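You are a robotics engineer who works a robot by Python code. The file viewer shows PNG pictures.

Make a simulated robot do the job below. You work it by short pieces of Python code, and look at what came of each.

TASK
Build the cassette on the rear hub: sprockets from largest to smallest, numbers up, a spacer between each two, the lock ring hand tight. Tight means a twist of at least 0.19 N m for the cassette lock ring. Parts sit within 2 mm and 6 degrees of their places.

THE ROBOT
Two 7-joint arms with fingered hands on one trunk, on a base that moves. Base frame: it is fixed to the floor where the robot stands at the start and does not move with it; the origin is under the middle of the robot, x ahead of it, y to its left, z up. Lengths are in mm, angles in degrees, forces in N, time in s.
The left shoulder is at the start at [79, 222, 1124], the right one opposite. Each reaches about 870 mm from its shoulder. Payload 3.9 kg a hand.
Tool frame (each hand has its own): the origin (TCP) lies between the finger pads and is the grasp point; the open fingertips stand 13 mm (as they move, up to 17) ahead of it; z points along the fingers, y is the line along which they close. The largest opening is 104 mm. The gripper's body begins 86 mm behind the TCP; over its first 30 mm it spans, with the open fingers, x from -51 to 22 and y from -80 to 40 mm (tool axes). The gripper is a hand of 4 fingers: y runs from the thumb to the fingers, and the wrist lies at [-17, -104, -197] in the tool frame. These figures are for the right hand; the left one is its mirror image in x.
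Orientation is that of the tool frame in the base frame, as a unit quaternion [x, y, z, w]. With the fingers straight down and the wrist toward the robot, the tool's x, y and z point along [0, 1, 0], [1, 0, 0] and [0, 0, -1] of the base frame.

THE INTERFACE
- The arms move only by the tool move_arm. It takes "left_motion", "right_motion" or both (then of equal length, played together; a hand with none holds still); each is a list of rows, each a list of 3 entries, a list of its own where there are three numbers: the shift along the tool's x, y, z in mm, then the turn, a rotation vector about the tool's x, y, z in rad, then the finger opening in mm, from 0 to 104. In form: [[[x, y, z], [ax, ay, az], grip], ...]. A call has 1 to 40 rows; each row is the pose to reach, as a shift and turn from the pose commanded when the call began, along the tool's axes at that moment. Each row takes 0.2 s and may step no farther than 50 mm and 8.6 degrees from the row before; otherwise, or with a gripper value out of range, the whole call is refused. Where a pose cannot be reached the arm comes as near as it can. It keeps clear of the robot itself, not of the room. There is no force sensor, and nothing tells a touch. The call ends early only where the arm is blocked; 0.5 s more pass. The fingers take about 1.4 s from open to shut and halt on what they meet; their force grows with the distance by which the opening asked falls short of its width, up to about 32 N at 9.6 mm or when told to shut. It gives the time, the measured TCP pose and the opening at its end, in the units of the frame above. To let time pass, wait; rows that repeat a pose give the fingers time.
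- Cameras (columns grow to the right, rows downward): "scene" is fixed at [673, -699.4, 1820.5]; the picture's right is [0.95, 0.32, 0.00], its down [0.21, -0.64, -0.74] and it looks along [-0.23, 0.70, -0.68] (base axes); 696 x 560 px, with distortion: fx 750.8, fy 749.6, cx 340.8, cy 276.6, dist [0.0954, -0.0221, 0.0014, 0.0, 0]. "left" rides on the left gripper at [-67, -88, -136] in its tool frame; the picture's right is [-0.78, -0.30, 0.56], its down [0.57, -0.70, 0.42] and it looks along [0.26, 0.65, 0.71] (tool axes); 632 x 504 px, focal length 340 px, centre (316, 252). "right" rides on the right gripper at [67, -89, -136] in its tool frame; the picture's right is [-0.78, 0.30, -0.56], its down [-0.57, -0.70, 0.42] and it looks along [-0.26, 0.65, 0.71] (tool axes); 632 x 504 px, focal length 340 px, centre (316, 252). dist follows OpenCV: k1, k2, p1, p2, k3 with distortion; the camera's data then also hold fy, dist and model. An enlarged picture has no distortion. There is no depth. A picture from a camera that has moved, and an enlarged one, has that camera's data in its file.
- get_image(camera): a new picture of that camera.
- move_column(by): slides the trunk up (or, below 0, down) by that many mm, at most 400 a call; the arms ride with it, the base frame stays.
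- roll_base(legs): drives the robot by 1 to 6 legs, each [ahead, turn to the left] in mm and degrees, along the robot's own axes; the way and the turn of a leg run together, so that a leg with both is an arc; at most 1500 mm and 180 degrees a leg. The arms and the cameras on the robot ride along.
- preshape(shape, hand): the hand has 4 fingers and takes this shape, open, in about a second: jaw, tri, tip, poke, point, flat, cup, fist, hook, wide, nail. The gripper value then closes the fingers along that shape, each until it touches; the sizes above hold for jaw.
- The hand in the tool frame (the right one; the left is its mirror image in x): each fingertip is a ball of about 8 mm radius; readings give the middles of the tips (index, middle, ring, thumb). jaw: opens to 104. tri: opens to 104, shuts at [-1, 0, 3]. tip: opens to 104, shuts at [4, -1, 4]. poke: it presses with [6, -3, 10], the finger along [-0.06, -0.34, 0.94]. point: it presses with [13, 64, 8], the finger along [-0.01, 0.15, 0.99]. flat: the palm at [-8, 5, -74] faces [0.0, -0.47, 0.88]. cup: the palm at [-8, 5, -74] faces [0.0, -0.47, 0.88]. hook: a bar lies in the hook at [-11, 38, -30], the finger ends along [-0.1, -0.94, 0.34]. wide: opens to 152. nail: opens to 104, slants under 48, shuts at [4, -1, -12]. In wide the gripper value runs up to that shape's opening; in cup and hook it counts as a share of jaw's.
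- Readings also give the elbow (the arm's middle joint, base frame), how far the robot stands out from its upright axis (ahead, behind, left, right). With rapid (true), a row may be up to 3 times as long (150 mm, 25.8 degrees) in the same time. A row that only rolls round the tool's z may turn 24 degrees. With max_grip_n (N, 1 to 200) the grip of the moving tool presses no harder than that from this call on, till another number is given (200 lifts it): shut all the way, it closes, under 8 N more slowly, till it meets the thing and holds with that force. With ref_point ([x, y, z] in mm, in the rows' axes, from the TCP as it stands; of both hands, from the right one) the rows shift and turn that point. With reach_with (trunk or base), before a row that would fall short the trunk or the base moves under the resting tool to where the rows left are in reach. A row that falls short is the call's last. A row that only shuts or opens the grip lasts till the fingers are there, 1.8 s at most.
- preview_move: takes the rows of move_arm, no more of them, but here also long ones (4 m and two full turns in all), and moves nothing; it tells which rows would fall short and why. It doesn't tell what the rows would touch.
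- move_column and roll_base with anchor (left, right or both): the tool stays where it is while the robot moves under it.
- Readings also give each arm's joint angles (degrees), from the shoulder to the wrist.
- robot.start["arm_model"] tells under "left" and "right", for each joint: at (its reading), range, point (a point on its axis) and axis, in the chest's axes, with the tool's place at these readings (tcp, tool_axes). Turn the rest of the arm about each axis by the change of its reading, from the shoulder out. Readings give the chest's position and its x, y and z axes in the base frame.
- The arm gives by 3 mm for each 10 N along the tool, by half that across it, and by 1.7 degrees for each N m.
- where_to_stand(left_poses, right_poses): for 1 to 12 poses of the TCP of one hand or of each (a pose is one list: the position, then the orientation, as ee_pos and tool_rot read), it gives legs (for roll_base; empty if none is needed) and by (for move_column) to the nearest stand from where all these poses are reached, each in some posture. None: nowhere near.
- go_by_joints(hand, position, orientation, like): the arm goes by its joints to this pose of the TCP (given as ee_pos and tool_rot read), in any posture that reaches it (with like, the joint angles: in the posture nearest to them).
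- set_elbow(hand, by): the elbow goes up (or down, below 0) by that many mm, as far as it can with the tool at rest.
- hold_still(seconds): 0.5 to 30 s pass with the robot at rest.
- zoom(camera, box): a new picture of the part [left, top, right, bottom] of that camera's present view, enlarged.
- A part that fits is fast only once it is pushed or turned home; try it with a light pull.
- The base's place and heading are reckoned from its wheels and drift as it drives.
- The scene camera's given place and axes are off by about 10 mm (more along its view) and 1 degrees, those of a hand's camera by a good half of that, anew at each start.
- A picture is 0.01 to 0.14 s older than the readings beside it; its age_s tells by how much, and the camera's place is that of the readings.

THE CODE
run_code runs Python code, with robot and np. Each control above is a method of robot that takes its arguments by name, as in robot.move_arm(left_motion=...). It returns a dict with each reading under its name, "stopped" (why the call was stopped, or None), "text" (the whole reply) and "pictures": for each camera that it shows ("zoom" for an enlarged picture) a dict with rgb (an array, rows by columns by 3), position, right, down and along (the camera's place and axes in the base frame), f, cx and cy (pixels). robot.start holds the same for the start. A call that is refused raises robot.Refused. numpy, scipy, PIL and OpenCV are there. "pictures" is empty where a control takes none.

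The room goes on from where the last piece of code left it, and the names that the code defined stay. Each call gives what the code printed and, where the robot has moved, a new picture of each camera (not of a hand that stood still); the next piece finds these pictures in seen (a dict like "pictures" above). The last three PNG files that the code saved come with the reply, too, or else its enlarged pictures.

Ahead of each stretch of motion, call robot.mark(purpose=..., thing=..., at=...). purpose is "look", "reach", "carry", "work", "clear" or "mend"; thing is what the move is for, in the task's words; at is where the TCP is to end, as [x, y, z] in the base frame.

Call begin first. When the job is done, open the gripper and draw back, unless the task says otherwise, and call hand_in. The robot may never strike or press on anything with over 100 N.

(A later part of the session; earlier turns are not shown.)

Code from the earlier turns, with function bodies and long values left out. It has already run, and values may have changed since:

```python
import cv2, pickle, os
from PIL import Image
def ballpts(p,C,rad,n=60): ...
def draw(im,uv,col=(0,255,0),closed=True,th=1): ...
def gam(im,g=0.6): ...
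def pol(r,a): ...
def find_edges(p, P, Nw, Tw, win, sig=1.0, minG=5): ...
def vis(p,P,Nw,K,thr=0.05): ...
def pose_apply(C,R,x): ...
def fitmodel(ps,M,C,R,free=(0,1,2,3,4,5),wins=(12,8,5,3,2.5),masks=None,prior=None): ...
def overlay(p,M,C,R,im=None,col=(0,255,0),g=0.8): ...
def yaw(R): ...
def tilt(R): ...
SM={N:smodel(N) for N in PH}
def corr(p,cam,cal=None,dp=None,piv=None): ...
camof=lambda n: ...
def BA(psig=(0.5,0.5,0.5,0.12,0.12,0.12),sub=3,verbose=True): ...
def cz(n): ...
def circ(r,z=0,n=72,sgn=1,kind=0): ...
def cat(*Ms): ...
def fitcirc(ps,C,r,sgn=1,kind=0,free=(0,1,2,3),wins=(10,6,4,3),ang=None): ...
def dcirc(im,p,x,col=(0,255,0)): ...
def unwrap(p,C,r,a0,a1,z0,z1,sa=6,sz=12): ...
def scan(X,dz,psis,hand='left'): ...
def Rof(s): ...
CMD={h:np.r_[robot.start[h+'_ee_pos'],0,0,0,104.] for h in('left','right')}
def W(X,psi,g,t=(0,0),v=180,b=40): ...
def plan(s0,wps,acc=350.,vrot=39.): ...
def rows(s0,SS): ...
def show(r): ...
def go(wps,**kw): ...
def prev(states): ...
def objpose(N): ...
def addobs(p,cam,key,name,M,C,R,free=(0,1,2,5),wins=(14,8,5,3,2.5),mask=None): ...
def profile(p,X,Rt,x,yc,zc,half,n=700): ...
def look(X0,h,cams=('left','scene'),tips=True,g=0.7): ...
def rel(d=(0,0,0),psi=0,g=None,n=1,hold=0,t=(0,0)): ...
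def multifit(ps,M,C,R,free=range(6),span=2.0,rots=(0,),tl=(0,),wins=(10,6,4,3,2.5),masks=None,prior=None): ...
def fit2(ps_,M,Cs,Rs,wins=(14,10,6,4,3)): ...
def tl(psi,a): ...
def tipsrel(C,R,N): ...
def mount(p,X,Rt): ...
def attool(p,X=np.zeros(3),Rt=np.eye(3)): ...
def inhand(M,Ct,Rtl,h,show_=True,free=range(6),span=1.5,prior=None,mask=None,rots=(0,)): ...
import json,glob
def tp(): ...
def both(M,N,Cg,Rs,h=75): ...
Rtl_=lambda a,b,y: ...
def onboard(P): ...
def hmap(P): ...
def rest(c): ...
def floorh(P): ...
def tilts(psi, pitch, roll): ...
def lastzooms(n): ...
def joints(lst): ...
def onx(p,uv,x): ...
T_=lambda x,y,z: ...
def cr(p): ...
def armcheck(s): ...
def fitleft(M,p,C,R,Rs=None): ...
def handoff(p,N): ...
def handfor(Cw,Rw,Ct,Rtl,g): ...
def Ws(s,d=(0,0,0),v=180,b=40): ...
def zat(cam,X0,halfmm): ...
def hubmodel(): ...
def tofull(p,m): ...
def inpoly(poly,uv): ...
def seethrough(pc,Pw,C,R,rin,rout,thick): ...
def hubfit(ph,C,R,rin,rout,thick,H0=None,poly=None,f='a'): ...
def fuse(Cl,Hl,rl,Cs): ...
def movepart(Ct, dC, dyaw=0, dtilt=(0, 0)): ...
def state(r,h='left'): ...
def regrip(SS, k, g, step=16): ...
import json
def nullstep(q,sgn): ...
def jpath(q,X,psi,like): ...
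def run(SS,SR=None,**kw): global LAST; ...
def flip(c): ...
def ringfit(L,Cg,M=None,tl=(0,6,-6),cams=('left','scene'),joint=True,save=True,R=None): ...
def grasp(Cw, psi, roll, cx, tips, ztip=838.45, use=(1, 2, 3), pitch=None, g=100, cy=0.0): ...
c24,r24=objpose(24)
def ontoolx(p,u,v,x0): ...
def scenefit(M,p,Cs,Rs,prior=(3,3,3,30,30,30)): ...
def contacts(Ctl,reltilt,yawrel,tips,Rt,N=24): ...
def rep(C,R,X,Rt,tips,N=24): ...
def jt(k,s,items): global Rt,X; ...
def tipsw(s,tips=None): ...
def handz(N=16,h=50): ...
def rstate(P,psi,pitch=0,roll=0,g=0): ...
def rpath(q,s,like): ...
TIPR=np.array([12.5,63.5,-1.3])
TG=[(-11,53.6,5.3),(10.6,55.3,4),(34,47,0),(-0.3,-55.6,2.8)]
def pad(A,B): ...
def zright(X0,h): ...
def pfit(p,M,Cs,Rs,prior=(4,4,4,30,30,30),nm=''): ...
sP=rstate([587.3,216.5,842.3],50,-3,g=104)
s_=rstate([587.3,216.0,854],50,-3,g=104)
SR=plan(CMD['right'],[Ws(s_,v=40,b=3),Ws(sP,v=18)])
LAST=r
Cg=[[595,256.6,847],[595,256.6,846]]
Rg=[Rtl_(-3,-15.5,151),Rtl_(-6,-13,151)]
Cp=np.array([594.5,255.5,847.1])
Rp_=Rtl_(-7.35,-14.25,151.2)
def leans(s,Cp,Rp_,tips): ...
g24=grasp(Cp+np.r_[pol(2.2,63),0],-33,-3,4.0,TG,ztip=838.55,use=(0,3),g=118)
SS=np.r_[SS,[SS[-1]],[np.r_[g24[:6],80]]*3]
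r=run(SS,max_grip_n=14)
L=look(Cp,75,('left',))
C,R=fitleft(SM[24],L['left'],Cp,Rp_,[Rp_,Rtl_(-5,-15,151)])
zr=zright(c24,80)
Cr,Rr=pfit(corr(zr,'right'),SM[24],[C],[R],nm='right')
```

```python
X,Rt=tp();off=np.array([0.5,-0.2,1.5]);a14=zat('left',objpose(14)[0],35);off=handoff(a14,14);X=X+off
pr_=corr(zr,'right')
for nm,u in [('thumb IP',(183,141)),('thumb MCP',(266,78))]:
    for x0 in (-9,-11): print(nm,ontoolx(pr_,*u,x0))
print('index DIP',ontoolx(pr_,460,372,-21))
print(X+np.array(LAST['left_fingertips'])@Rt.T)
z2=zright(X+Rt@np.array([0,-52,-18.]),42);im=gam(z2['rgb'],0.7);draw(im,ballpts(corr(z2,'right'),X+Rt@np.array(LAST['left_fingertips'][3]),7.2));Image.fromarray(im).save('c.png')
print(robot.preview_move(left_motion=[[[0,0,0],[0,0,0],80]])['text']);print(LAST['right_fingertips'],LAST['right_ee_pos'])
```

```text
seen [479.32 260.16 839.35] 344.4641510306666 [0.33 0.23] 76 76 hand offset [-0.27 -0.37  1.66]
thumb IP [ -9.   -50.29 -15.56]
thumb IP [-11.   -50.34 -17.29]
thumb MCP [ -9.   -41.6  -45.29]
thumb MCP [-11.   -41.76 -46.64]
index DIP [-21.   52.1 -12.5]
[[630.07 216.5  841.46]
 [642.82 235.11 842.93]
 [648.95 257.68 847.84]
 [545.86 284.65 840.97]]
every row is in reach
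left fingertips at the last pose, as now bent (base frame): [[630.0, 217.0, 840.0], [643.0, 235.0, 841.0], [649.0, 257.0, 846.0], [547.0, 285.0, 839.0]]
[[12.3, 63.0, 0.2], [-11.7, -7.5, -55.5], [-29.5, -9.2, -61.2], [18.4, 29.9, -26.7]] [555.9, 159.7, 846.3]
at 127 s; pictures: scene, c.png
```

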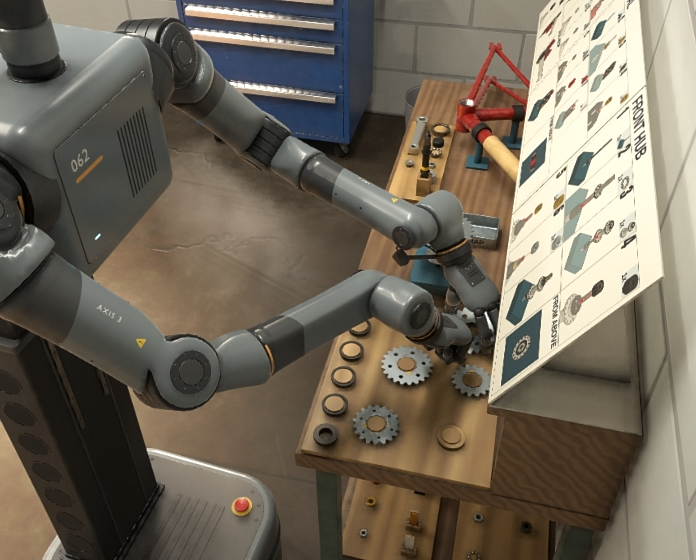

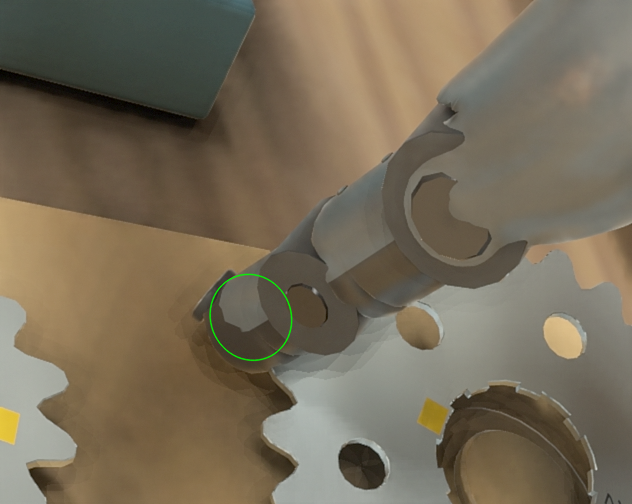

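```python
robot.mark(purpose='mend',thing='24T sprocket',at=g24[:3].round(1).tolist())
r=run(rel(g=104,hold=3),max_grip_n=5)
def fitLR(Cg,Rg,N=24,h=75):
    L=look(Cg[0],h,('left',))
    X,Rt=tp();C,R=pfit(corr(attool(L['left'],X,Rt),'left'),SM[N],Cg,Rg,nm='left')
    print('  in tool',Rt.T@(C-X),'rel tilt',np.degrees((Rt.T@R[:,2])[:2]),'depth/r',[(round(float(-q[2]),1),round(float(np.hypot(*q[:2])),1)) for q in [R.T@(X+Rt@t-C) for t in LAST['left_fingertips']]])
    seen['right']=robot.get_image(camera='right')['pictures']['right']
    zr=zright(np.array(Cg[0]),h+5);Cr,Rr=pfit(corr(zr,'right'),SM[N],[C]+Cg,[R],nm='right')
    Image.fromarray(gam(zr['rgb'],0.7)).save('c.png');return C,R,Cr,Rr,zr
C,R,Cr,Rr,zr=fitLR([[594.6,256.5,847]],[Rp_,Rtl_(-11.3,-11.5,150.4),Rtl_(-9,-13,150.8)]);print(LAST['right_fingertips'],LAST['right_ee_pos'])
```

```text
t 129.2 stopped None | state [593.5  252.9  842.5  -32.97   1.44  -3.13 105.6 ] err [ 0.12 -1.3  -0.42  0.03 -0.2  -0.16  1.6 ] chest 1312.8
  tips [[-12.4, 59.6, 2.4], [10.5, 60.1, 4.2], [34.9, 59.7, 0.3], [-0.1, -60.0, 1.7]] q [12.6, 36.3, -24.5, 89.9, 43.3, -48.2, -12.8] elbow [160.0, 378.4, 1082.0]
left [594.44 256.12 845.61] 151.24 [ -7.7 -13.4] 112 120 0.21
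  in tool [ 2.32 -0.07 -2.58] rel tilt [-12.61   2.62] depth/r [(-1.1, 61.7), (5.7, 60.8), (7.2, 67.7), (6.4, 59.8)]
right [595.66 256.24 847.11] 151.29 [ -7.32 -13.51] 155 163 0.24
[[13.4, 62.1, 0.1], [-11.7, -7.5, -55.5], [-29.5, -9.2, -61.2], [18.4, 29.9, -26.7]] [555.6, 159.9, 845.2]
at 129 s; pictures: scene, right, left, a.png, c.png
```

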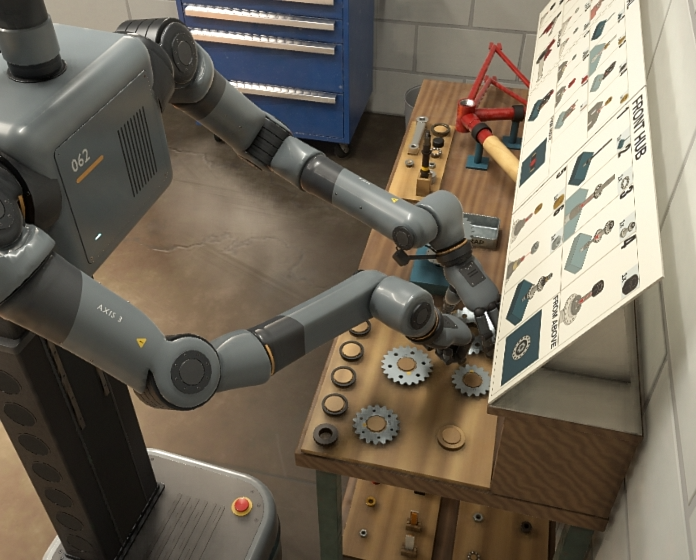

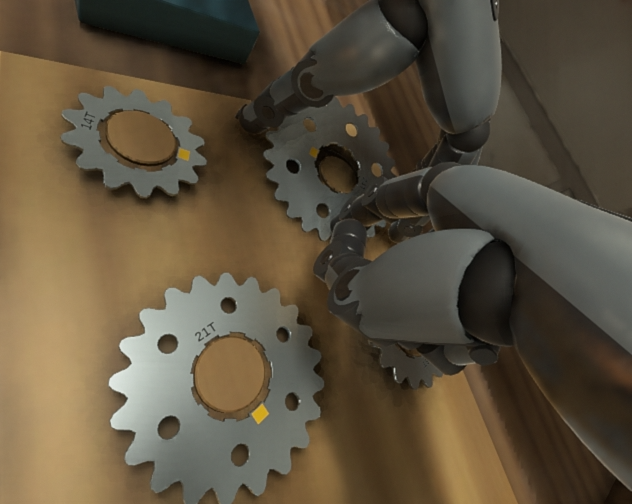

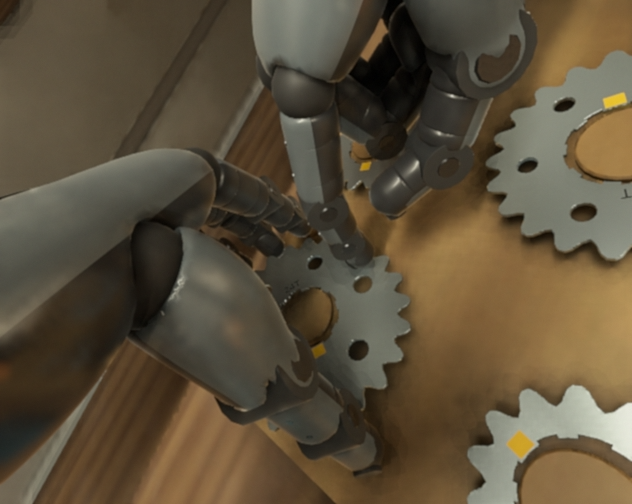

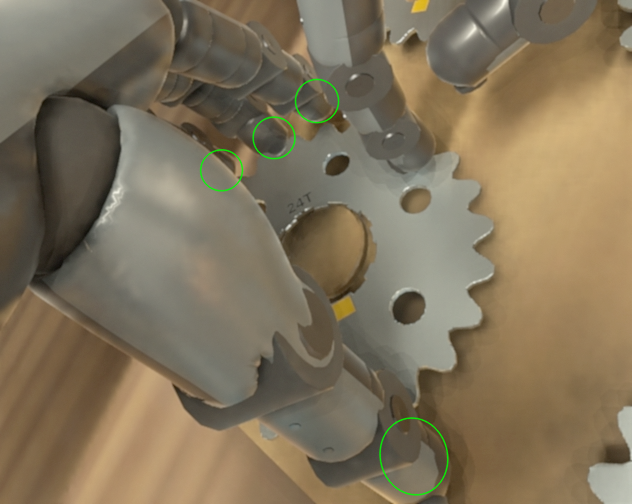

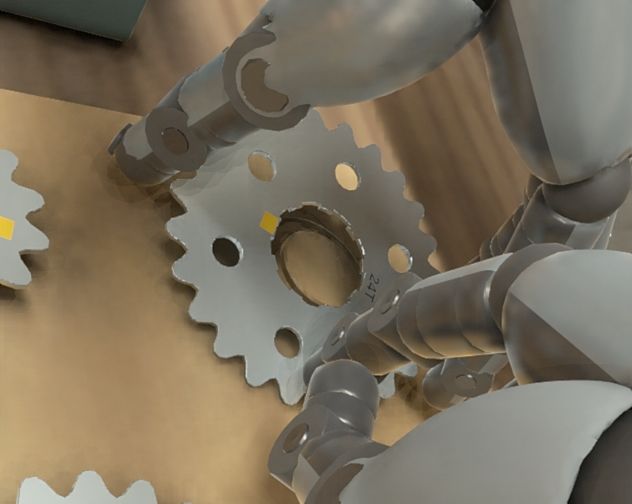

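```python
a14=zat('left',objpose(14)[0],35);off=handoff(a14,14);X,Rt=tp();X=X+off
pr_=corr(zr,'right')
for nm,u in [('thumb IP',(176,139)),('thumb MCP',(259,82))]:
    for x0 in (-9,-11): print(nm,ontoolx(pr_,*u,x0))
print('index DIP',ontoolx(pr_,466,382,-21))
z3=zright(X+Rt@np.array([0,-52,-18.]),42);im=gam(z3['rgb'],0.7);draw(im,ballpts(corr(z3,'right'),X+Rt@np.array(LAST['left_fingertips'][3]),7.2))
Image.fromarray(np.hstack([gam(z2['rgb'],0.7),im])).save('c.png')
z4=zat('left',X-off+Rt@np.array([0,-55,-15.]),30);Image.fromarray(gam(z4['rgb'],0.6)).save('b.png')
print(robot.preview_move(left_motion=[[[0,0,0],[0,0,0],104]])['text'],tipsw(CMD['left']))
```

```text
seen [479.25 259.28 840.1 ] 344.507014732858 [ 0.36 -0.04] 77 77 hand offset [-0.2   0.51  0.92]
thumb IP [ -9.   -53.47 -18.99]
thumb IP [-11.   -53.46 -20.7 ]
thumb MCP [ -9.   -43.36 -47.54]
thumb MCP [-11.   -43.49 -48.87]
index DIP [-21.    56.47 -14.63]
every row is in reach
left fingertips at the last pose, as now bent (base frame): [[636.0, 212.0, 842.0], [650.0, 231.0, 841.0], [663.0, 251.0, 846.0], [543.0, 287.0, 840.0]] [[636.71 211.39 841.54]
 [649.66 230.36 840.95]
 [662.38 250.91 846.11]
 [543.14 286.87 839.54]]
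at 129 s; pictures: scene, c.png, b.png
```

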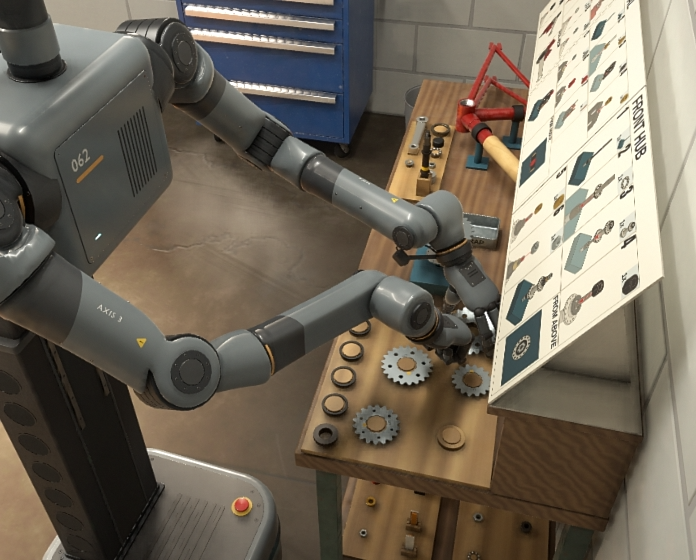

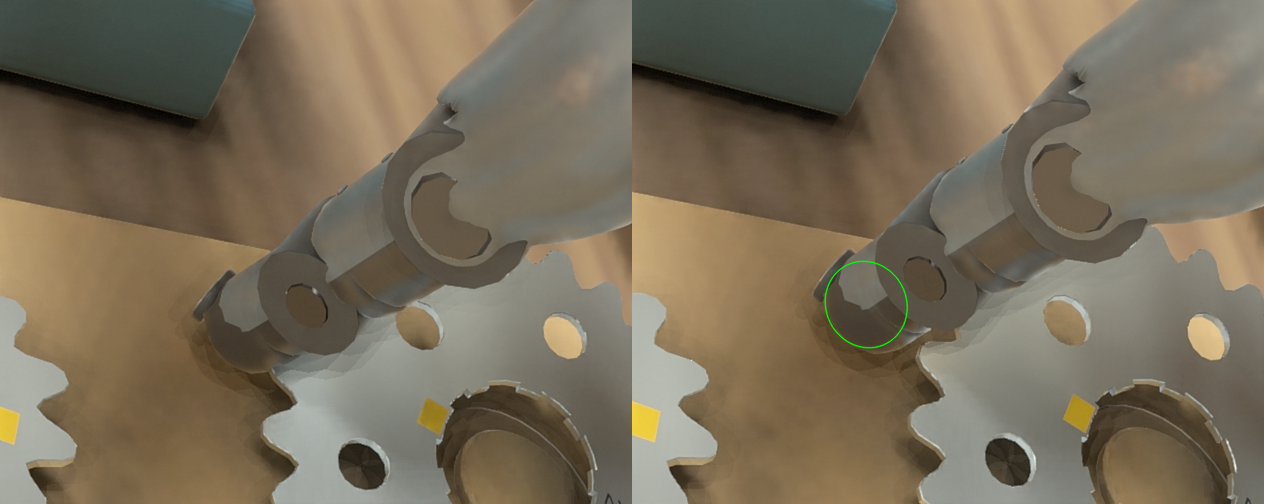

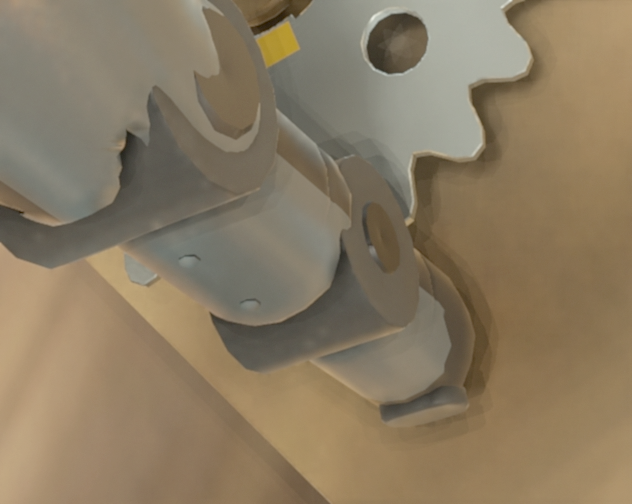

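```python
Cp=np.array([594.6,256.3,846.5]);Rp_=Rtl_(-7.55,-13.45,151.25)
g24=grasp(Cp+np.r_[pol(1.8,61),0]-[0,0.3,0],-37,-3,4.5,TG,ztip=838.4,use=(0,3),g=102);print(leans(g24,Cp,Rp_,TG))
up=CMD['left'].copy();up[2]+=26
u2=g24.copy();u2[2]+=28;u2[6]=66
u3=u2.copy();u3[6]=102
SS=np.r_[plan(CMD['left'],[Ws(up,v=90)]),[u2,u2,u2,u3,u3,u3]];SS=np.r_[SS,plan(u3,[Ws(g24,v=70)])]
r=run(SS)
C,R,Cr,Rr,zr=fitLR([Cp],[Rp_])
a14=zat('left',objpose(14)[0],35);off=handoff(a14,14);X,Rt=tp();X=X+off
z3=zright(X+Rt@np.array([0,-52,-18.]),42);im=gam(z3['rgb'],0.7);draw(im,ballpts(corr(z3,'right'),X+Rt@np.array(LAST['left_fingertips'][3]),7.2));Image.fromarray(im).save('b.png')
```

```text
pitch 1.6 tips z [838.4  840.88 845.86 838.41] r [55.8 55.7 55.5 55.7]
[(2.3, 55.9, 6.9), (5.5, 55.9, 2.3), (7.1, 55.8, -3.6), (9.0, 55.5, -2.5)]
t 132.4 stopped None | state [594.2  254.   844.   -36.77   1.23  -3.23 104.8 ] err [ 1.37 -0.07  1.23  0.23 -0.2  -0.14  2.8 ] chest 1312.8
  tips [[-11.5, 58.3, 2.9], [10.3, 57.6, 4.1], [35.2, 59.1, 0.3], [0.4, -59.0, 0.9]] q [13.5, 37.5, -25.1, 89.2, 48.0, -48.2, -18.0] elbow [167.3, 385.2, 1086.6]
left [594.16 256.46 846.43] 151.3 [ -8.01 -13.96] 108 115 0.19
  in tool [ 2.89 -0.25 -3.53] rel tilt [-13.16   3.72] depth/r [(-0.9, 60.6), (5.4, 58.6), (7.3, 67.3), (7.5, 58.5)]
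right [595.55 256.22 847.54] 151.32 [ -7.7  -13.86] 152 161 0.21
seen [479.15 259.7  840.26] 344.4431709181814 [0.19 0.25] 66 66 hand offset [-0.1   0.1   0.76]
at 132 s; pictures: scene, right, left, a.png, c.png, b.png
```

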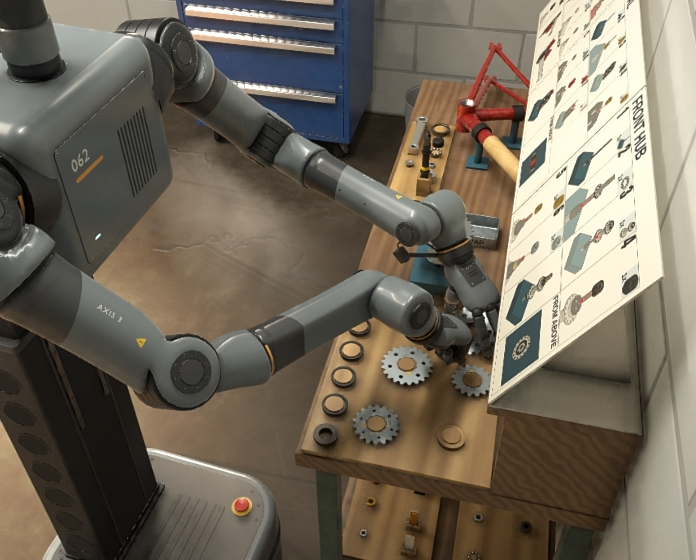

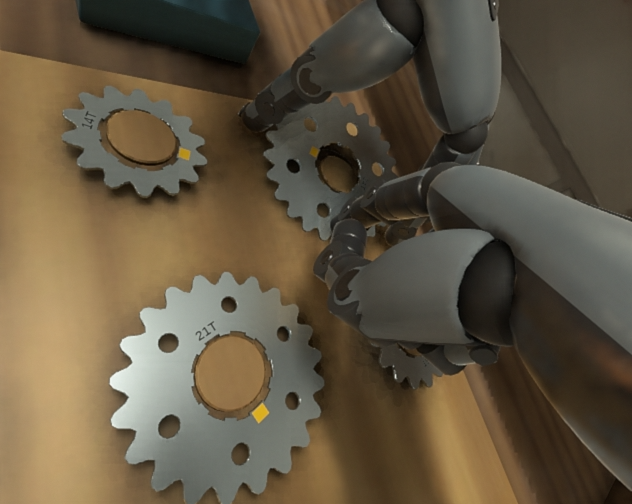

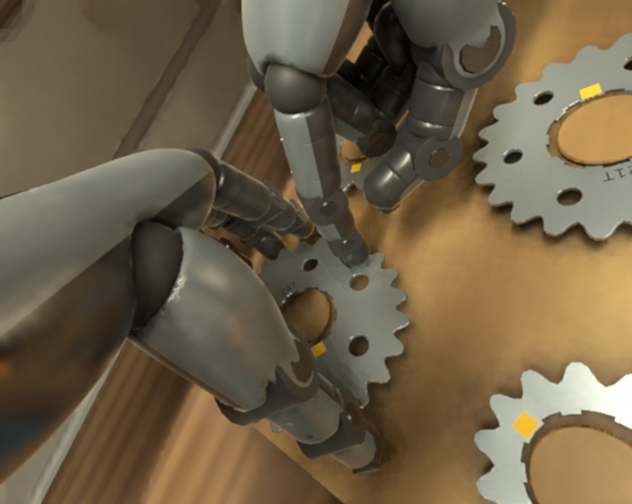

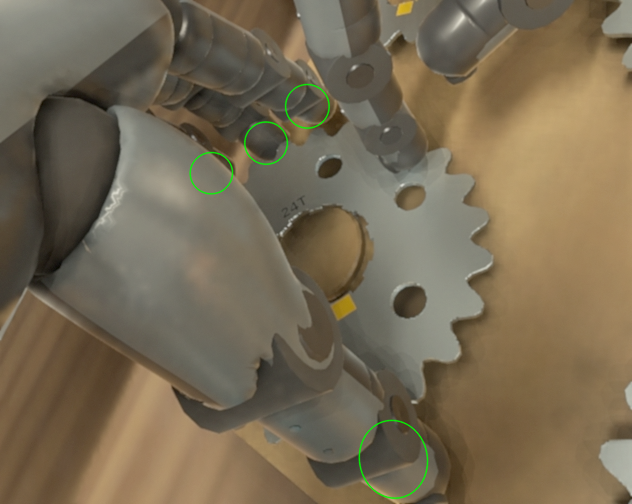

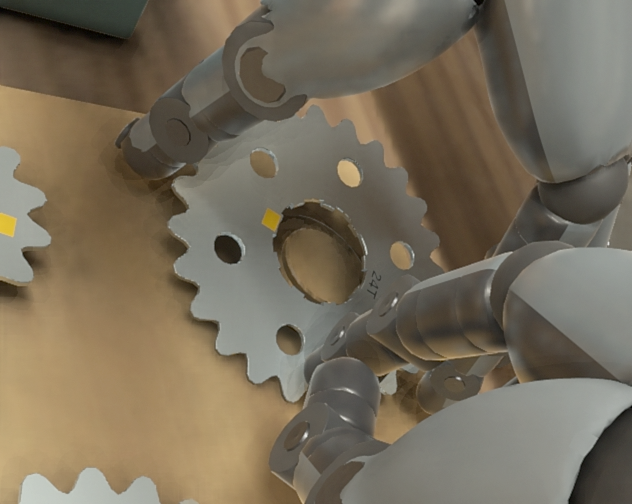

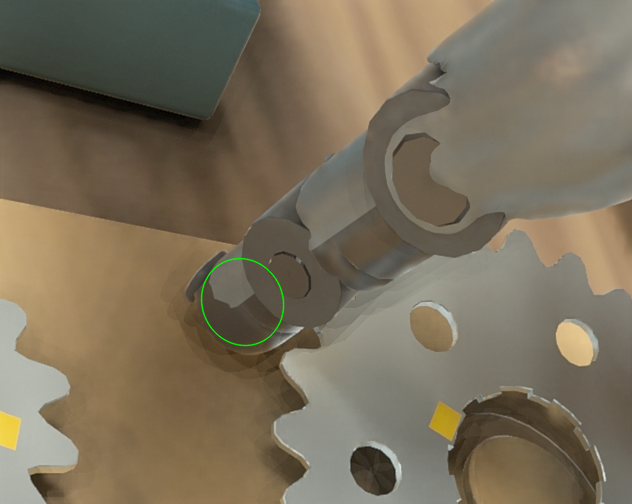

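```python
p3=corr(z3,'right')
for nm,u in [('thumb IP',(289,276)),('thumb MCP',(430,180))]:
    for x0 in (-9,-11): print(nm,ontoolx(p3,*u,x0))
print('tip',ontoolx(p3,243,306,0.4))
print('index DIP',ontoolx(corr(zr,'right'),456,385,-21))
```

```text
thumb IP [ -9.   -53.47 -18.1 ]
thumb IP [-11.   -53.32 -19.8 ]
thumb MCP [ -9.   -42.84 -47.72]
thumb MCP [-11.   -42.82 -49.04]
tip [  0.4  -58.59   1.55]
index DIP [-21.    54.44 -14.31]
at 132 s; pictures: none, as the robot has not moved
```

```python
Cp=np.array([594.3,256.4,846.9]);Rp_=Rtl_(-7.9,-13.9,151.3)
TG2=[(-11.5,58,2.9),(10.5,59.8,3.9),(34.3,51.7,0),(0,-51,3.1)]
g24=grasp(Cp+np.r_[pol(1.9,61),0]-[0,0.2,0],-37,-3,4.5,TG2,ztip=838.2,use=(0,3),g=110,cy=4.5,pitch=1.6);print(leans(g24,Cp,Rp_,TG2))
s0=CMD['left'].copy();s0[6]=110
SS=np.r_[[s0],plan(s0,[Ws(g24,v=20)]),[g24],[np.r_[g24[:6],78]]*4]
r=run(SS,max_grip_n=6)
C,R,Cr,Rr,zr=fitLR([Cp],[Rp_,Rtl_(-10,-12,151)])
a14=zat('left',objpose(14)[0],35);off=handoff(a14,14);X,Rt=tp();X=X+off
z3=zright(X+Rt@np.array([0,-52,-18.]),42);im=gam(z3['rgb'],0.7);draw(im,ballpts(corr(z3,'right'),X+Rt@np.array(LAST['left_fingertips'][3]),7.2));Image.fromarray(im).save('b.png')
```

```text
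pitch 1.6 tips z [840.84 841.04 845.96 838.2 ] r [55.9 55.7 55.6 55.6]
[(0.0, 55.6, 7.1), (5.8, 55.8, 2.3), (7.8, 55.9, -3.9), (9.6, 55.5, -2.5)]
t 135.2 stopped None | state [589.6  256.   842.3  -36.61   1.34  -3.17  90.4 ] err [ 0.8  -0.82 -0.42  0.39 -0.09 -0.09 12.4 ] chest 1312.8
  tips [[-12.1, 51.7, 3.5], [10.6, 52.3, 3.6], [32.9, 43.8, -0.3], [0.2, -57.7, 2.6]] q [12.8, 37.9, -24.8, 90.0, 48.0, -48.2, -17.9] elbow [162.0, 386.6, 1090.5]
left [600.54 256.51 841.73] 156.07 [ -2.47 -15.29] 55 76 0.61
  in tool [6.69 9.57 1.63] rel tilt [-10.87   8.83] depth/r [(-8.2, 45.4), (-3.9, 42.8), (-2.2, 43.1), (10.1, 66.8)]
right [598.59 254.03 844.76] 152.92 [ -1.46 -12.83] 81 103 0.77
seen [478.81 260.09 840.21] 344.5535942474937 [-0.12 -0.11] 73 73 hand offset [ 0.24 -0.3   0.8 ]
at 135 s; pictures: scene, right, left, a.png, c.png, b.png
```

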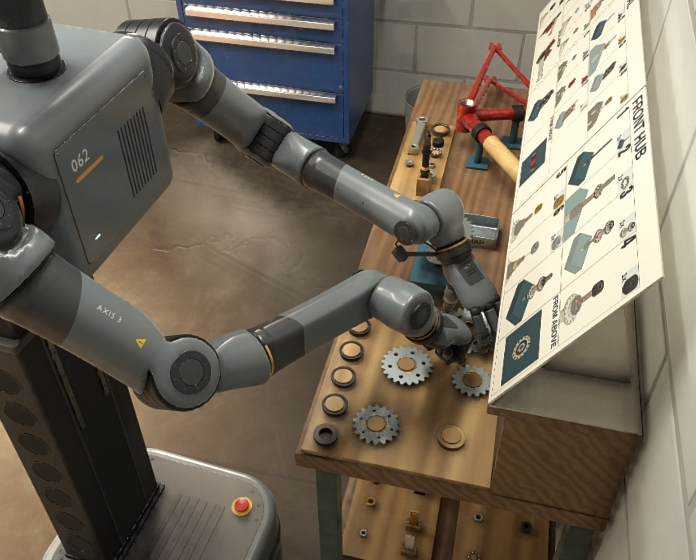

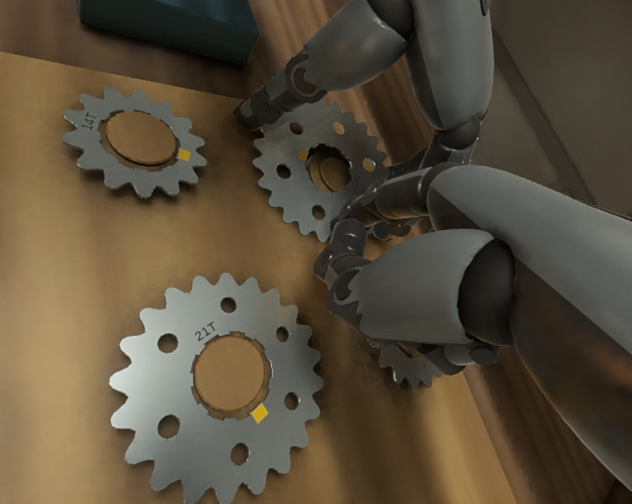

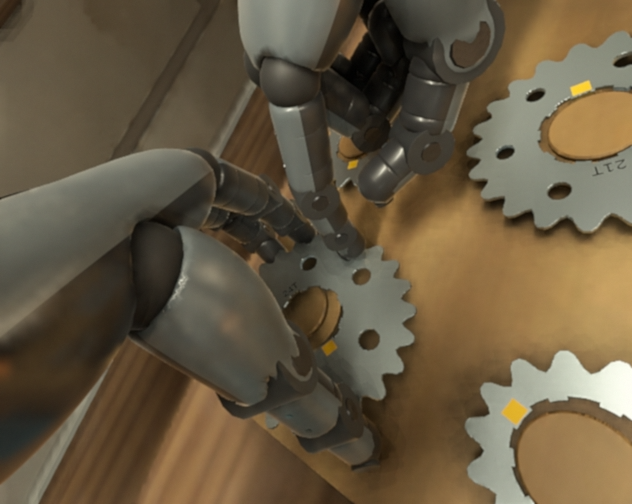

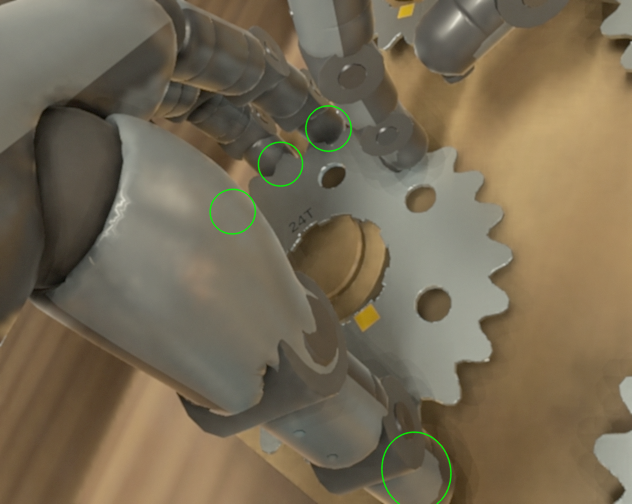

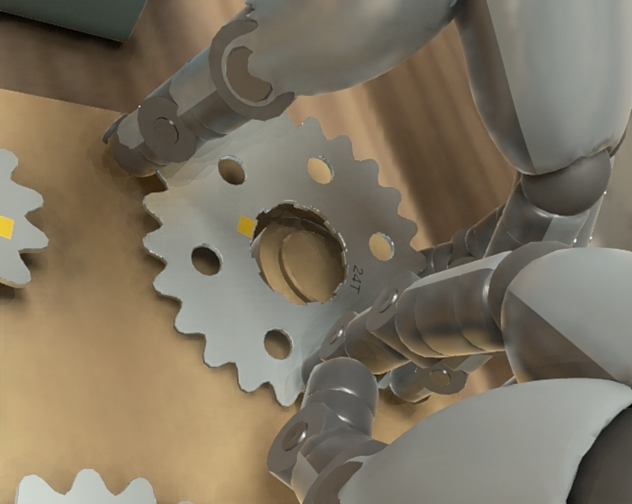

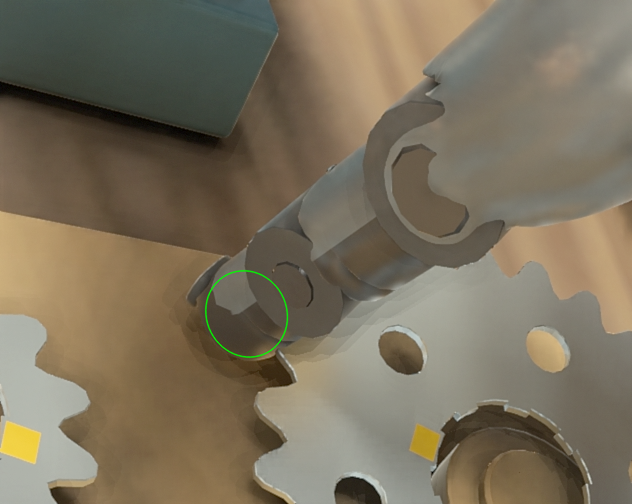

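```python
Cg=[[589.5,261,846],[589,260,845]];Rg=[Rtl_(-9,-12,151),Rtl_(-11,-10,151),Rtl_(-7,-13,151)]
C,R,Cr,Rr,zr=fitLR(Cg,Rg)
X,Rt=tp();X=X+off;p3=corr(z3,'right')
for nm,u in [('thumb IP',(291,286)),('thumb MCP',(428,192))]: print(nm,ontoolx(p3,*u,-10))
print('index DIP',ontoolx(corr(zr,'right'),441,379,-22));print(LAST['right_fingertips'],LAST['right_ee_pos'])
```

```text
left [591.11 261.69 843.83] 150.17 [-9.21 -7.21] 61 83 0.64
  in tool [ 5.34 -1.02 -0.87] rel tilt [-8.36 -1.37] depth/r [(3.0, 55.6), (6.5, 53.4), (5.7, 52.3), (1.3, 57.0)]
right [589.19 257.55 844.97] 155.95 [ -9.14 -10.91] 148 162 0.2
thumb IP [-10.   -52.35 -17.34]
thumb MCP [-10.   -41.84 -46.43]
index DIP [-22.    46.24 -13.9 ]
[[12.4, 61.9, 0.8], [-11.7, -7.5, -55.5], [-29.5, -9.2, -61.2], [18.4, 29.9, -26.7]] [555.5, 160.1, 845.8]
at 135 s; pictures: a.png, c.png
```

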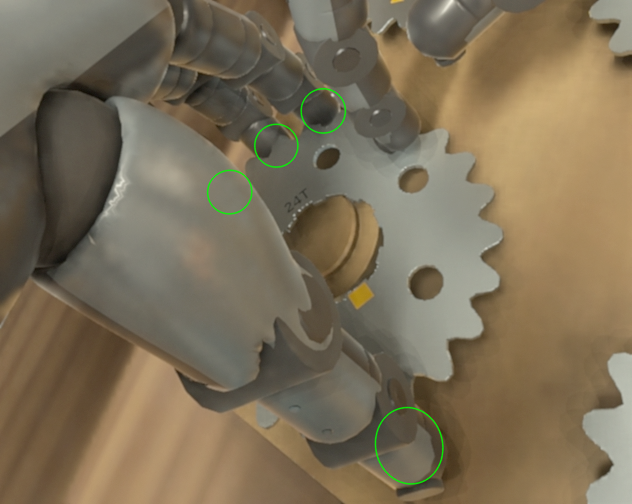

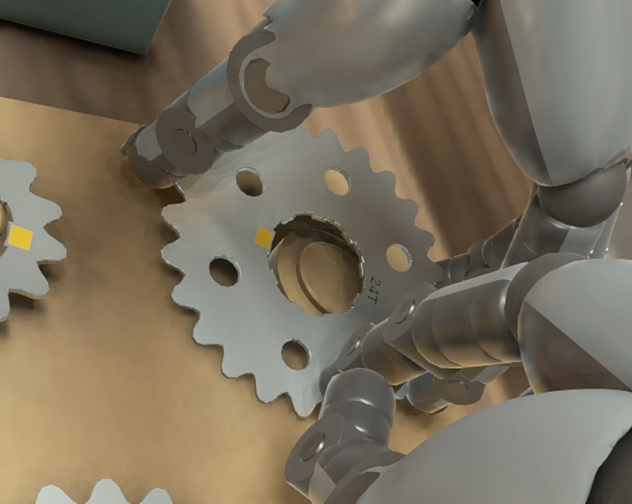

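```python
C,R,Cr,Rr,zr=fitLR([[587.9,257.7,844.3]],[Rr])
print(tipsw(CMD['left'])+off)
```

```text
left [588.17 257.79 844.58] 156.03 [ -9.25 -10.9 ] 109 121 0.27
  in tool [ 0.5  -1.02 -1.87] rel tilt [-11.37   0.78] depth/r [(2.0, 54.4), (6.6, 54.1), (7.4, 54.8), (5.1, 56.6)]
right [589.11 257.47 845.04] 155.92 [ -9.15 -10.84] 149 161 0.2
[[623.21 215.82 840.84]
 [637.33 233.57 841.94]
 [643.72 256.39 846.76]
 [543.26 291.49 839.32]]
at 135 s; pictures: a.png, c.png
```

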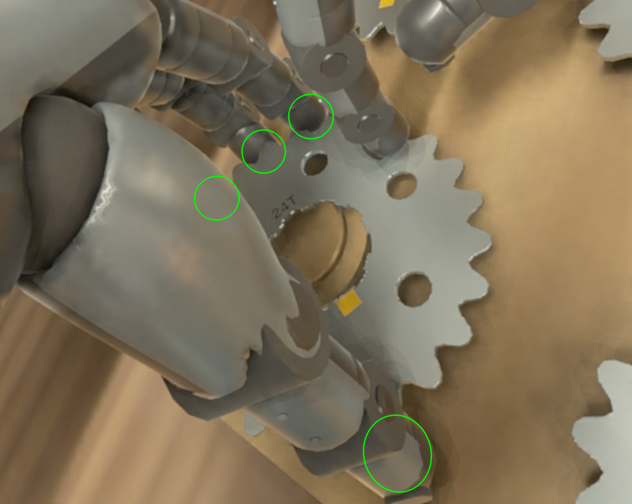

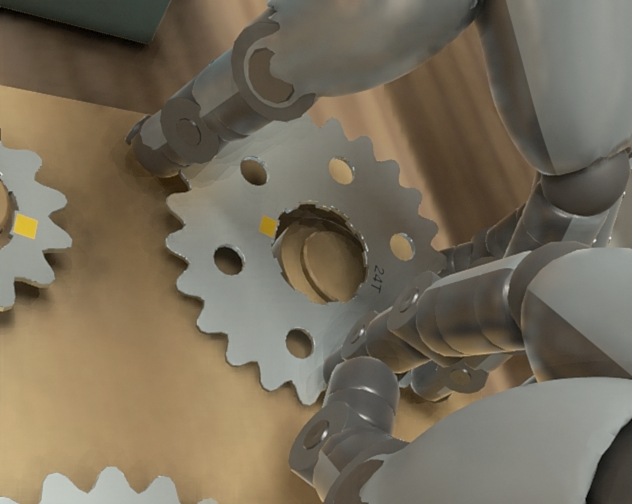

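```python
fs=sorted(glob.glob('pics/*_zoom.json'))
sel=[]
for f in fs:
    k=int(os.path.basename(f)[:3])
    if 205<=k<=262:
        j=json.load(open(f));sel.append((k,f,np.round(j['position'],0),round(j['f'])))
print([(k,tuple(p.tolist()),ff) for k,f,p,ff in sel])
ims=[cv2.putText(cv2.resize(gam(np.array(Image.open(f[:-4]+'png').convert('RGB')),0.7),(300,240)),str(k),(5,20),0,0.7,(255,0,0),2) for k,f,p,ff in sel][-30:]
while len(ims)%6: ims.append(0*ims[0])
Image.fromarray(np.vstack([np.hstack(ims[i:i+6]) for i in range(0,len(ims),6)])).save('a.png')
```

```text
[(208, (512.0, 41.0, 979.0), 547), (209, (673.0, -699.0, 1820.0), 4382), (210, (310.0, -212.0, 1277.0), 1489), (213, (512.0, 40.0, 982.0), 547), (214, (309.0, -212.0, 1279.0), 1489), (216, (512.0, 40.0, 982.0), 639), (217, (309.0, -212.0, 1279.0), 2039), (218, (309.0, -212.0, 1279.0), 2039), (220, (513.0, 46.0, 977.0), 556), (221, (310.0, -214.0, 1278.0), 1502), (222, (513.0, 46.0, 977.0), 639), (225, (515.0, 45.0, 979.0), 549), (226, (310.0, -214.0, 1278.0), 1489), (229, (514.0, 46.0, 984.0), 537), (230, (310.0, -214.0, 1278.0), 1489), (233, (514.0, 46.0, 984.0), 651), (237, (425.0, 497.0, 1103.0), 761), (238, (673.0, -699.0, 1820.0), 5253), (240, (425.0, 497.0, 1103.0), 669), (241, (425.0, 497.0, 1103.0), 2039), (243, (428.0, 496.0, 1093.0), 672), (244, (428.0, 496.0, 1093.0), 1696), (247, (429.0, 497.0, 1073.0), 669), (250, (303.0, 284.0, 1080.0), 1157), (251, (673.0, -699.0, 1820.0), 5228), (255, (673.0, -699.0, 1820.0), 1428)]
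at 135 s; pictures: a.png
```

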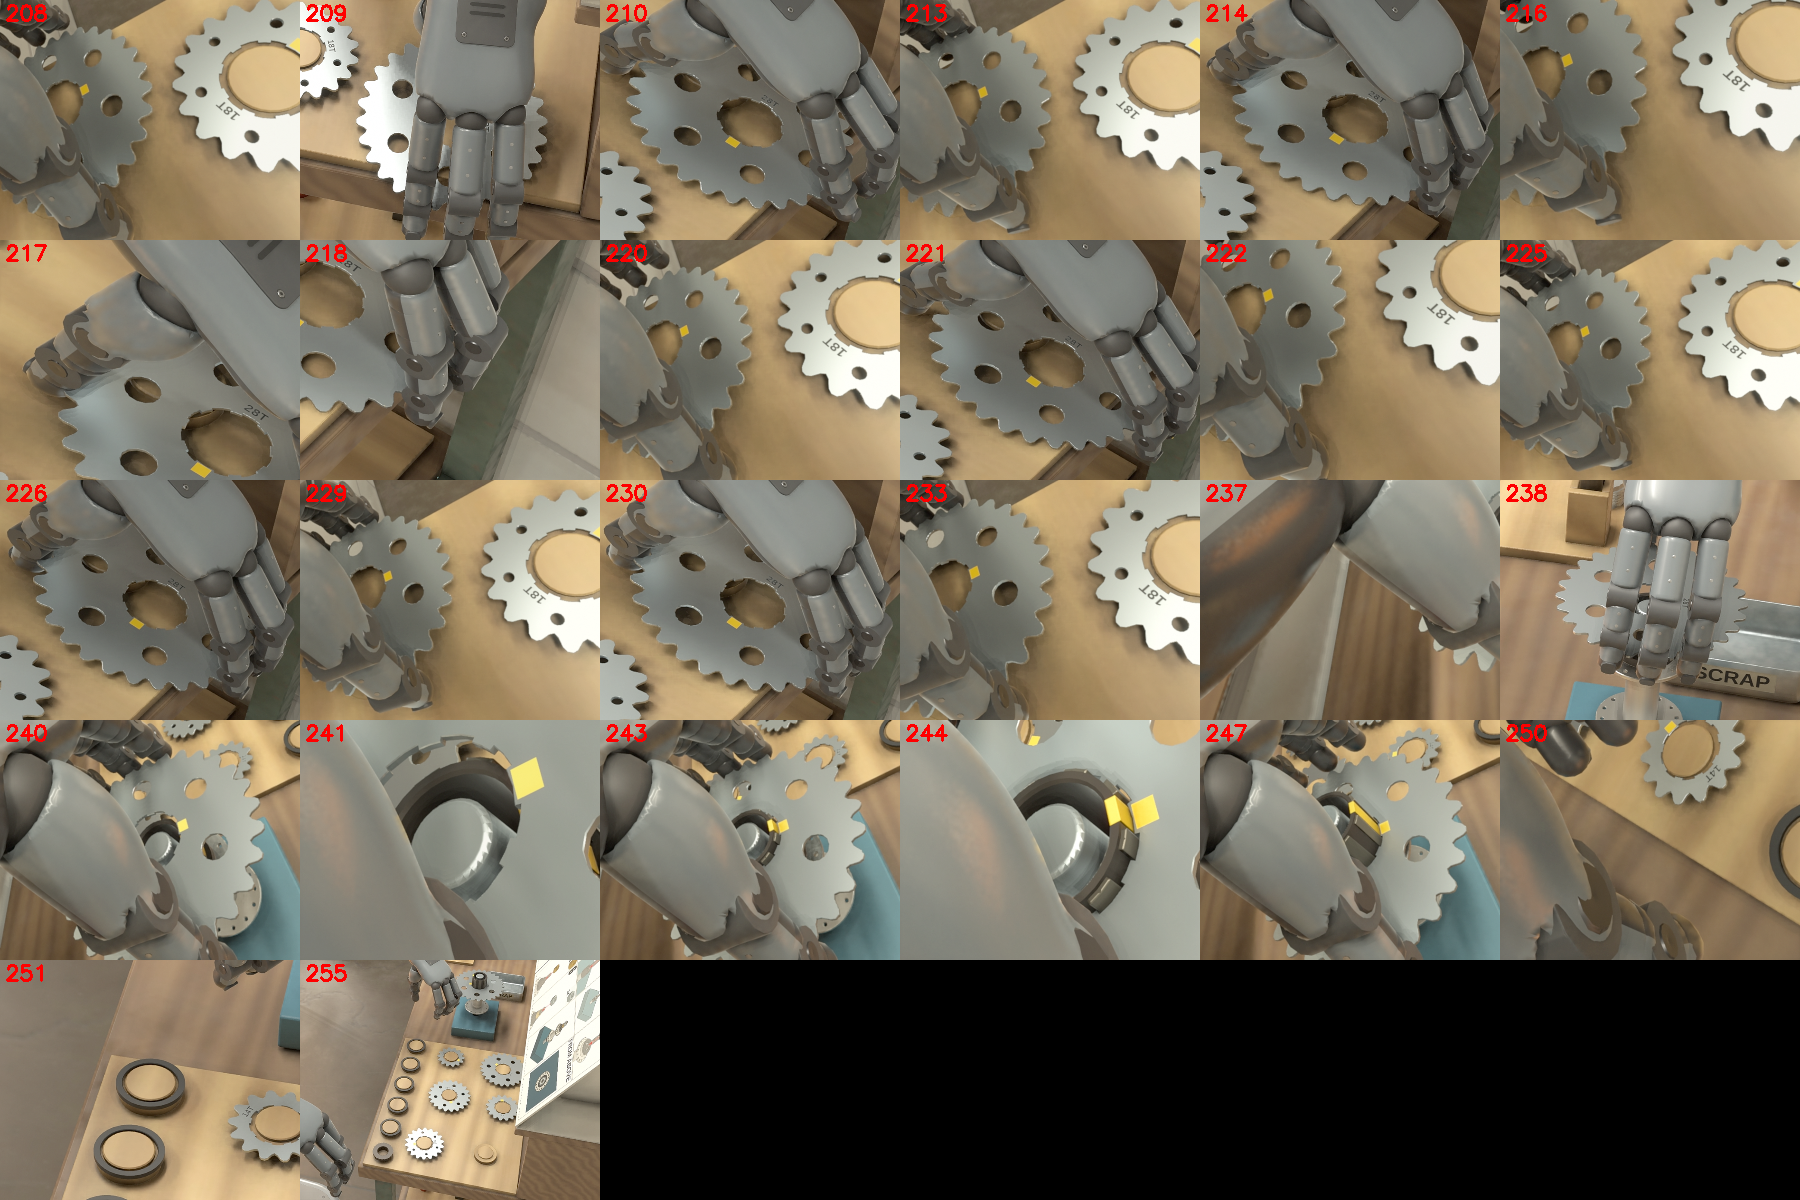

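```python
def ld(k,kind='zoom'):
    f=glob.glob('pics/%03d_*.png'%k)[0];j={}
    if os.path.exists(f[:-3]+'json'): j=json.load(open(f[:-3]+'json'));j={k_:(np.array(v,float) if isinstance(v,list) else v) for k_,v in j.items()}
    j['rgb']=np.array(Image.open(f).convert('RGB'));return j
print([os.path.basename(f) for f in sorted(glob.glob('pics/2[2-4]*.png'))])
lf=[f for f in sorted(glob.glob('pics/2[2-4]*left.png'))]
cur=robot.get_image(camera='left')['pictures']['left']['rgb']
crop=lambda im:cv2.resize(gam(im,0.6)[330:504,250:430],None,fx=3,fy=3,interpolation=cv2.INTER_CUBIC)
ims=[cv2.putText(crop(np.array(Image.open(f).convert('RGB'))),os.path.basename(f)[:3],(5,30),0,1,(255,0,0),2) for f in lf[-5:-3]]+[crop(cur)]
Image.fromarray(np.hstack(ims)).save('a.png')
Image.fromarray(cv2.resize(gam(ld(230)['rgb'],0.6)[0:250,0:312],None,fx=2.5,fy=2.5,interpolation=cv2.INTER_CUBIC)).save('b.png')
```

```text
['220_zoom.png', '221_zoom.png', '222_zoom.png', '223_left.png', '223_right.png', '223_scene.png', '225_zoom.png', '226_zoom.png', '227_left.png', '227_right.png', '227_scene.png', '229_zoom.png', '230_zoom.png', '231_left.png', '231_right.png', '231_scene.png', '233_zoom.png', '234_left.png', '234_right.png', '234_scene.png', '237_zoom.png', '238_zoom.png', '239_left.png', '239_right.png', '239_scene.png', '240_zoom.png', '241_zoom.png', '243_zoom.png', '244_zoom.png', '245_left.png', '245_right.png', '245_scene.png', '247_zoom.png', '248_left.png', '248_right.png', '248_scene.png']
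at 135 s; pictures: a.png, b.png
```

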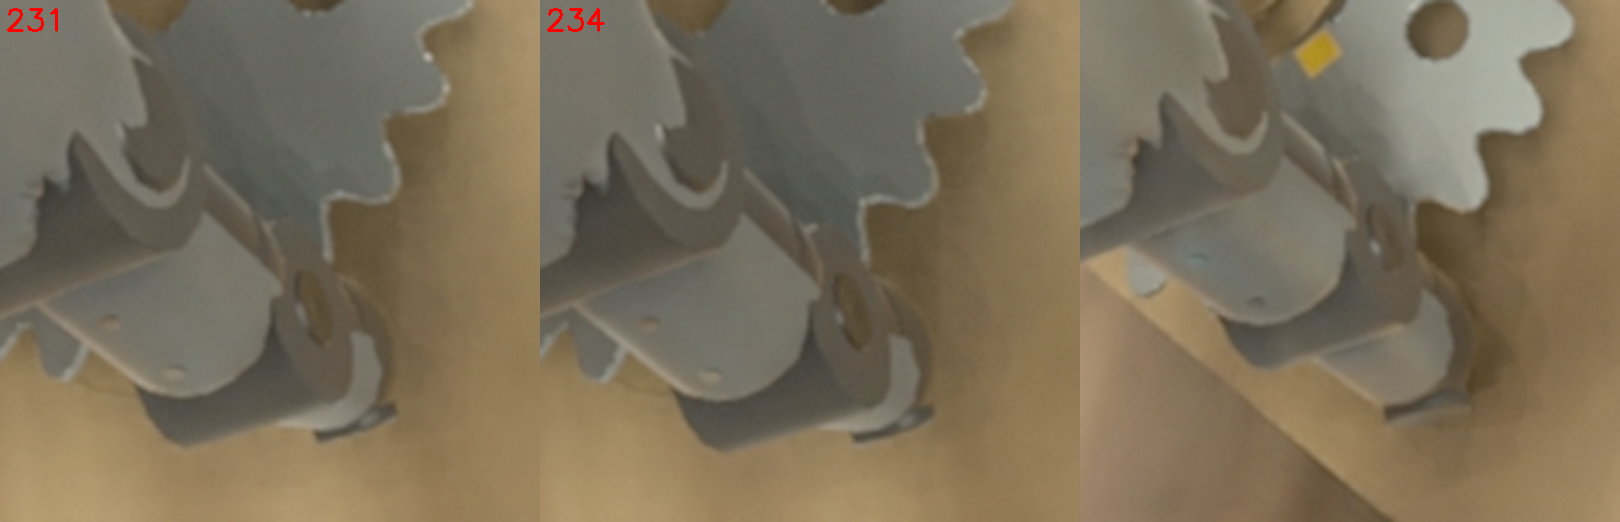

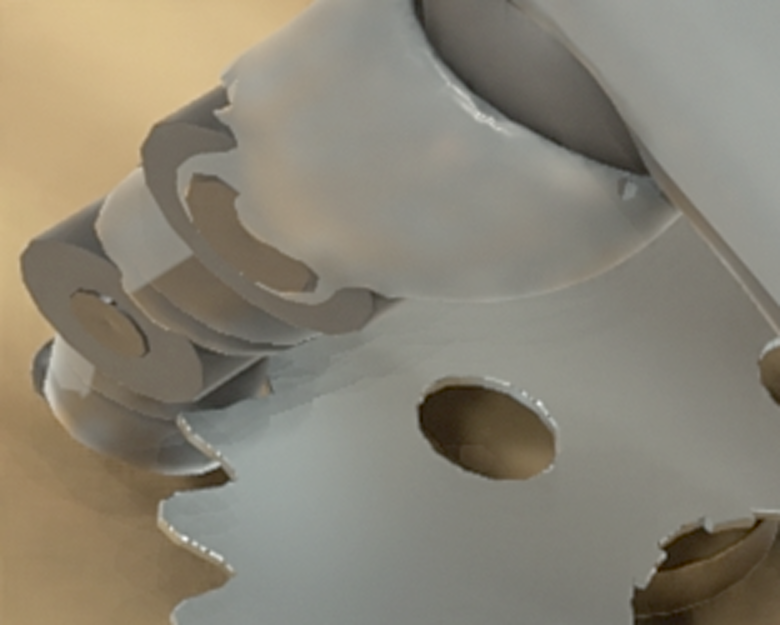

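```python
Cp=np.array([588.2,257.6,849.7])
g24=grasp(Cp+np.r_[pol(2.5,101),0],-9,-5,5.5,TG,ztip=838.4,use=(0,3),g=114,cy=-0.5);print(g24)
s0=CMD['left'].copy();s0[6]=114;s1=g24.copy();s1[2]+=2
SS=np.r_[[s0,s0],plan(s0,[Ws(s1,v=60)])]
a0=CMD['right'].copy();a1=rstate([588,215,862],52,-3,g=104);a2=rstate([611,224,862],65,-3,g=104);a3=rstate([613.5,226.5,845.3],65,-3,g=104)
SR=np.r_[[a0,a0],plan(a0,[Ws(a1,v=40,b=4)]),[a1]];SR=np.r_[SR,plan(a1,[Ws(a2,v=50,b=5),Ws(a3,v=18)])]
SS,SR=pad(SS,SR);print(len(SS));print(SS[:,3].round(0),(SR[:,:3]+np.array([Rof(s)@TIPR for s in SR])).round(0))
robot.mark(purpose='mend',thing='24T sprocket',at=g24[:3].round(1).tolist())
r=run(SS,SR)
C,R,Cr,Rr,zr=fitLR([Cp,Cp-[0,0,2]],[Rtl_(3.4,-17.7,156),Rtl_(-2,-16,156),Rtl_(7,-14,156)]);print(LAST['right_fingertips'],LAST['right_ee_pos'],a3[:3])
```

```text
pitch 1.8 tips z [838.4  841.63 847.4  838.4 ] r [56.6 56.1 55.2 55.3]
[587.35 254.52 842.96  -9.     4.66  -2.56 114.  ]
15
[-37. -37. -33. -26. -20. -13.  -9.  -9.  -9.  -9.  -9.  -9.  -9.  -9.  -9.] [[587. 216. 842.]
 [587. 216. 842.]
 [588. 216. 848.]
 [588. 215. 856.]
 [588. 215. 862.]
 [588. 215. 862.]
 [592. 217. 862.]
 [598. 219. 862.]
 [603. 221. 862.]
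 [609. 223. 862.]
 [612. 225. 858.]
 [612. 225. 855.]
 [613. 226. 851.]
 [613. 226. 848.]
 [614. 226. 845.]]
t 139.9 stopped None | state [586.8  253.6  844.7   -9.1    4.48  -2.96 113.7 ] err [-0.55 -0.92 -0.26 -0.1  -0.18 -0.4  -0.3 ] chest 1311.3
  tips [[-12.5, 64.1, -0.1], [11.1, 65.3, 1.1], [35.3, 65.1, -2.2], [0.6, -64.7, -1.2]] q [6.9, 25.3, -21.3, 92.6, 10.7, -52.9, 16.9] elbow [137.0, 333.0, 1050.5]
left [584.05 254.77 853.92] 161.13 [  6.9  -12.96] 65 83 0.61
  in tool [ 0.5  -2.95 -9.07] rel tilt [-6.95 11.01] depth/r [(-5.7, 68.6), (-1.9, 69.8), (-2.2, 76.7), (19.5, 59.1)]
right [589.05 255.4  848.09] 163.84 [  4.05 -15.11] 147 162 0.16
[[13.1, 63.6, -0.7], [-11.7, -7.5, -55.5], [-29.5, -9.2, -61.2], [18.4, 29.9, -26.7]] [598.5, 164.0, 848.2] [598.   163.68 847.33]
at 140 s; pictures: scene, right, left, a.png, c.png
```

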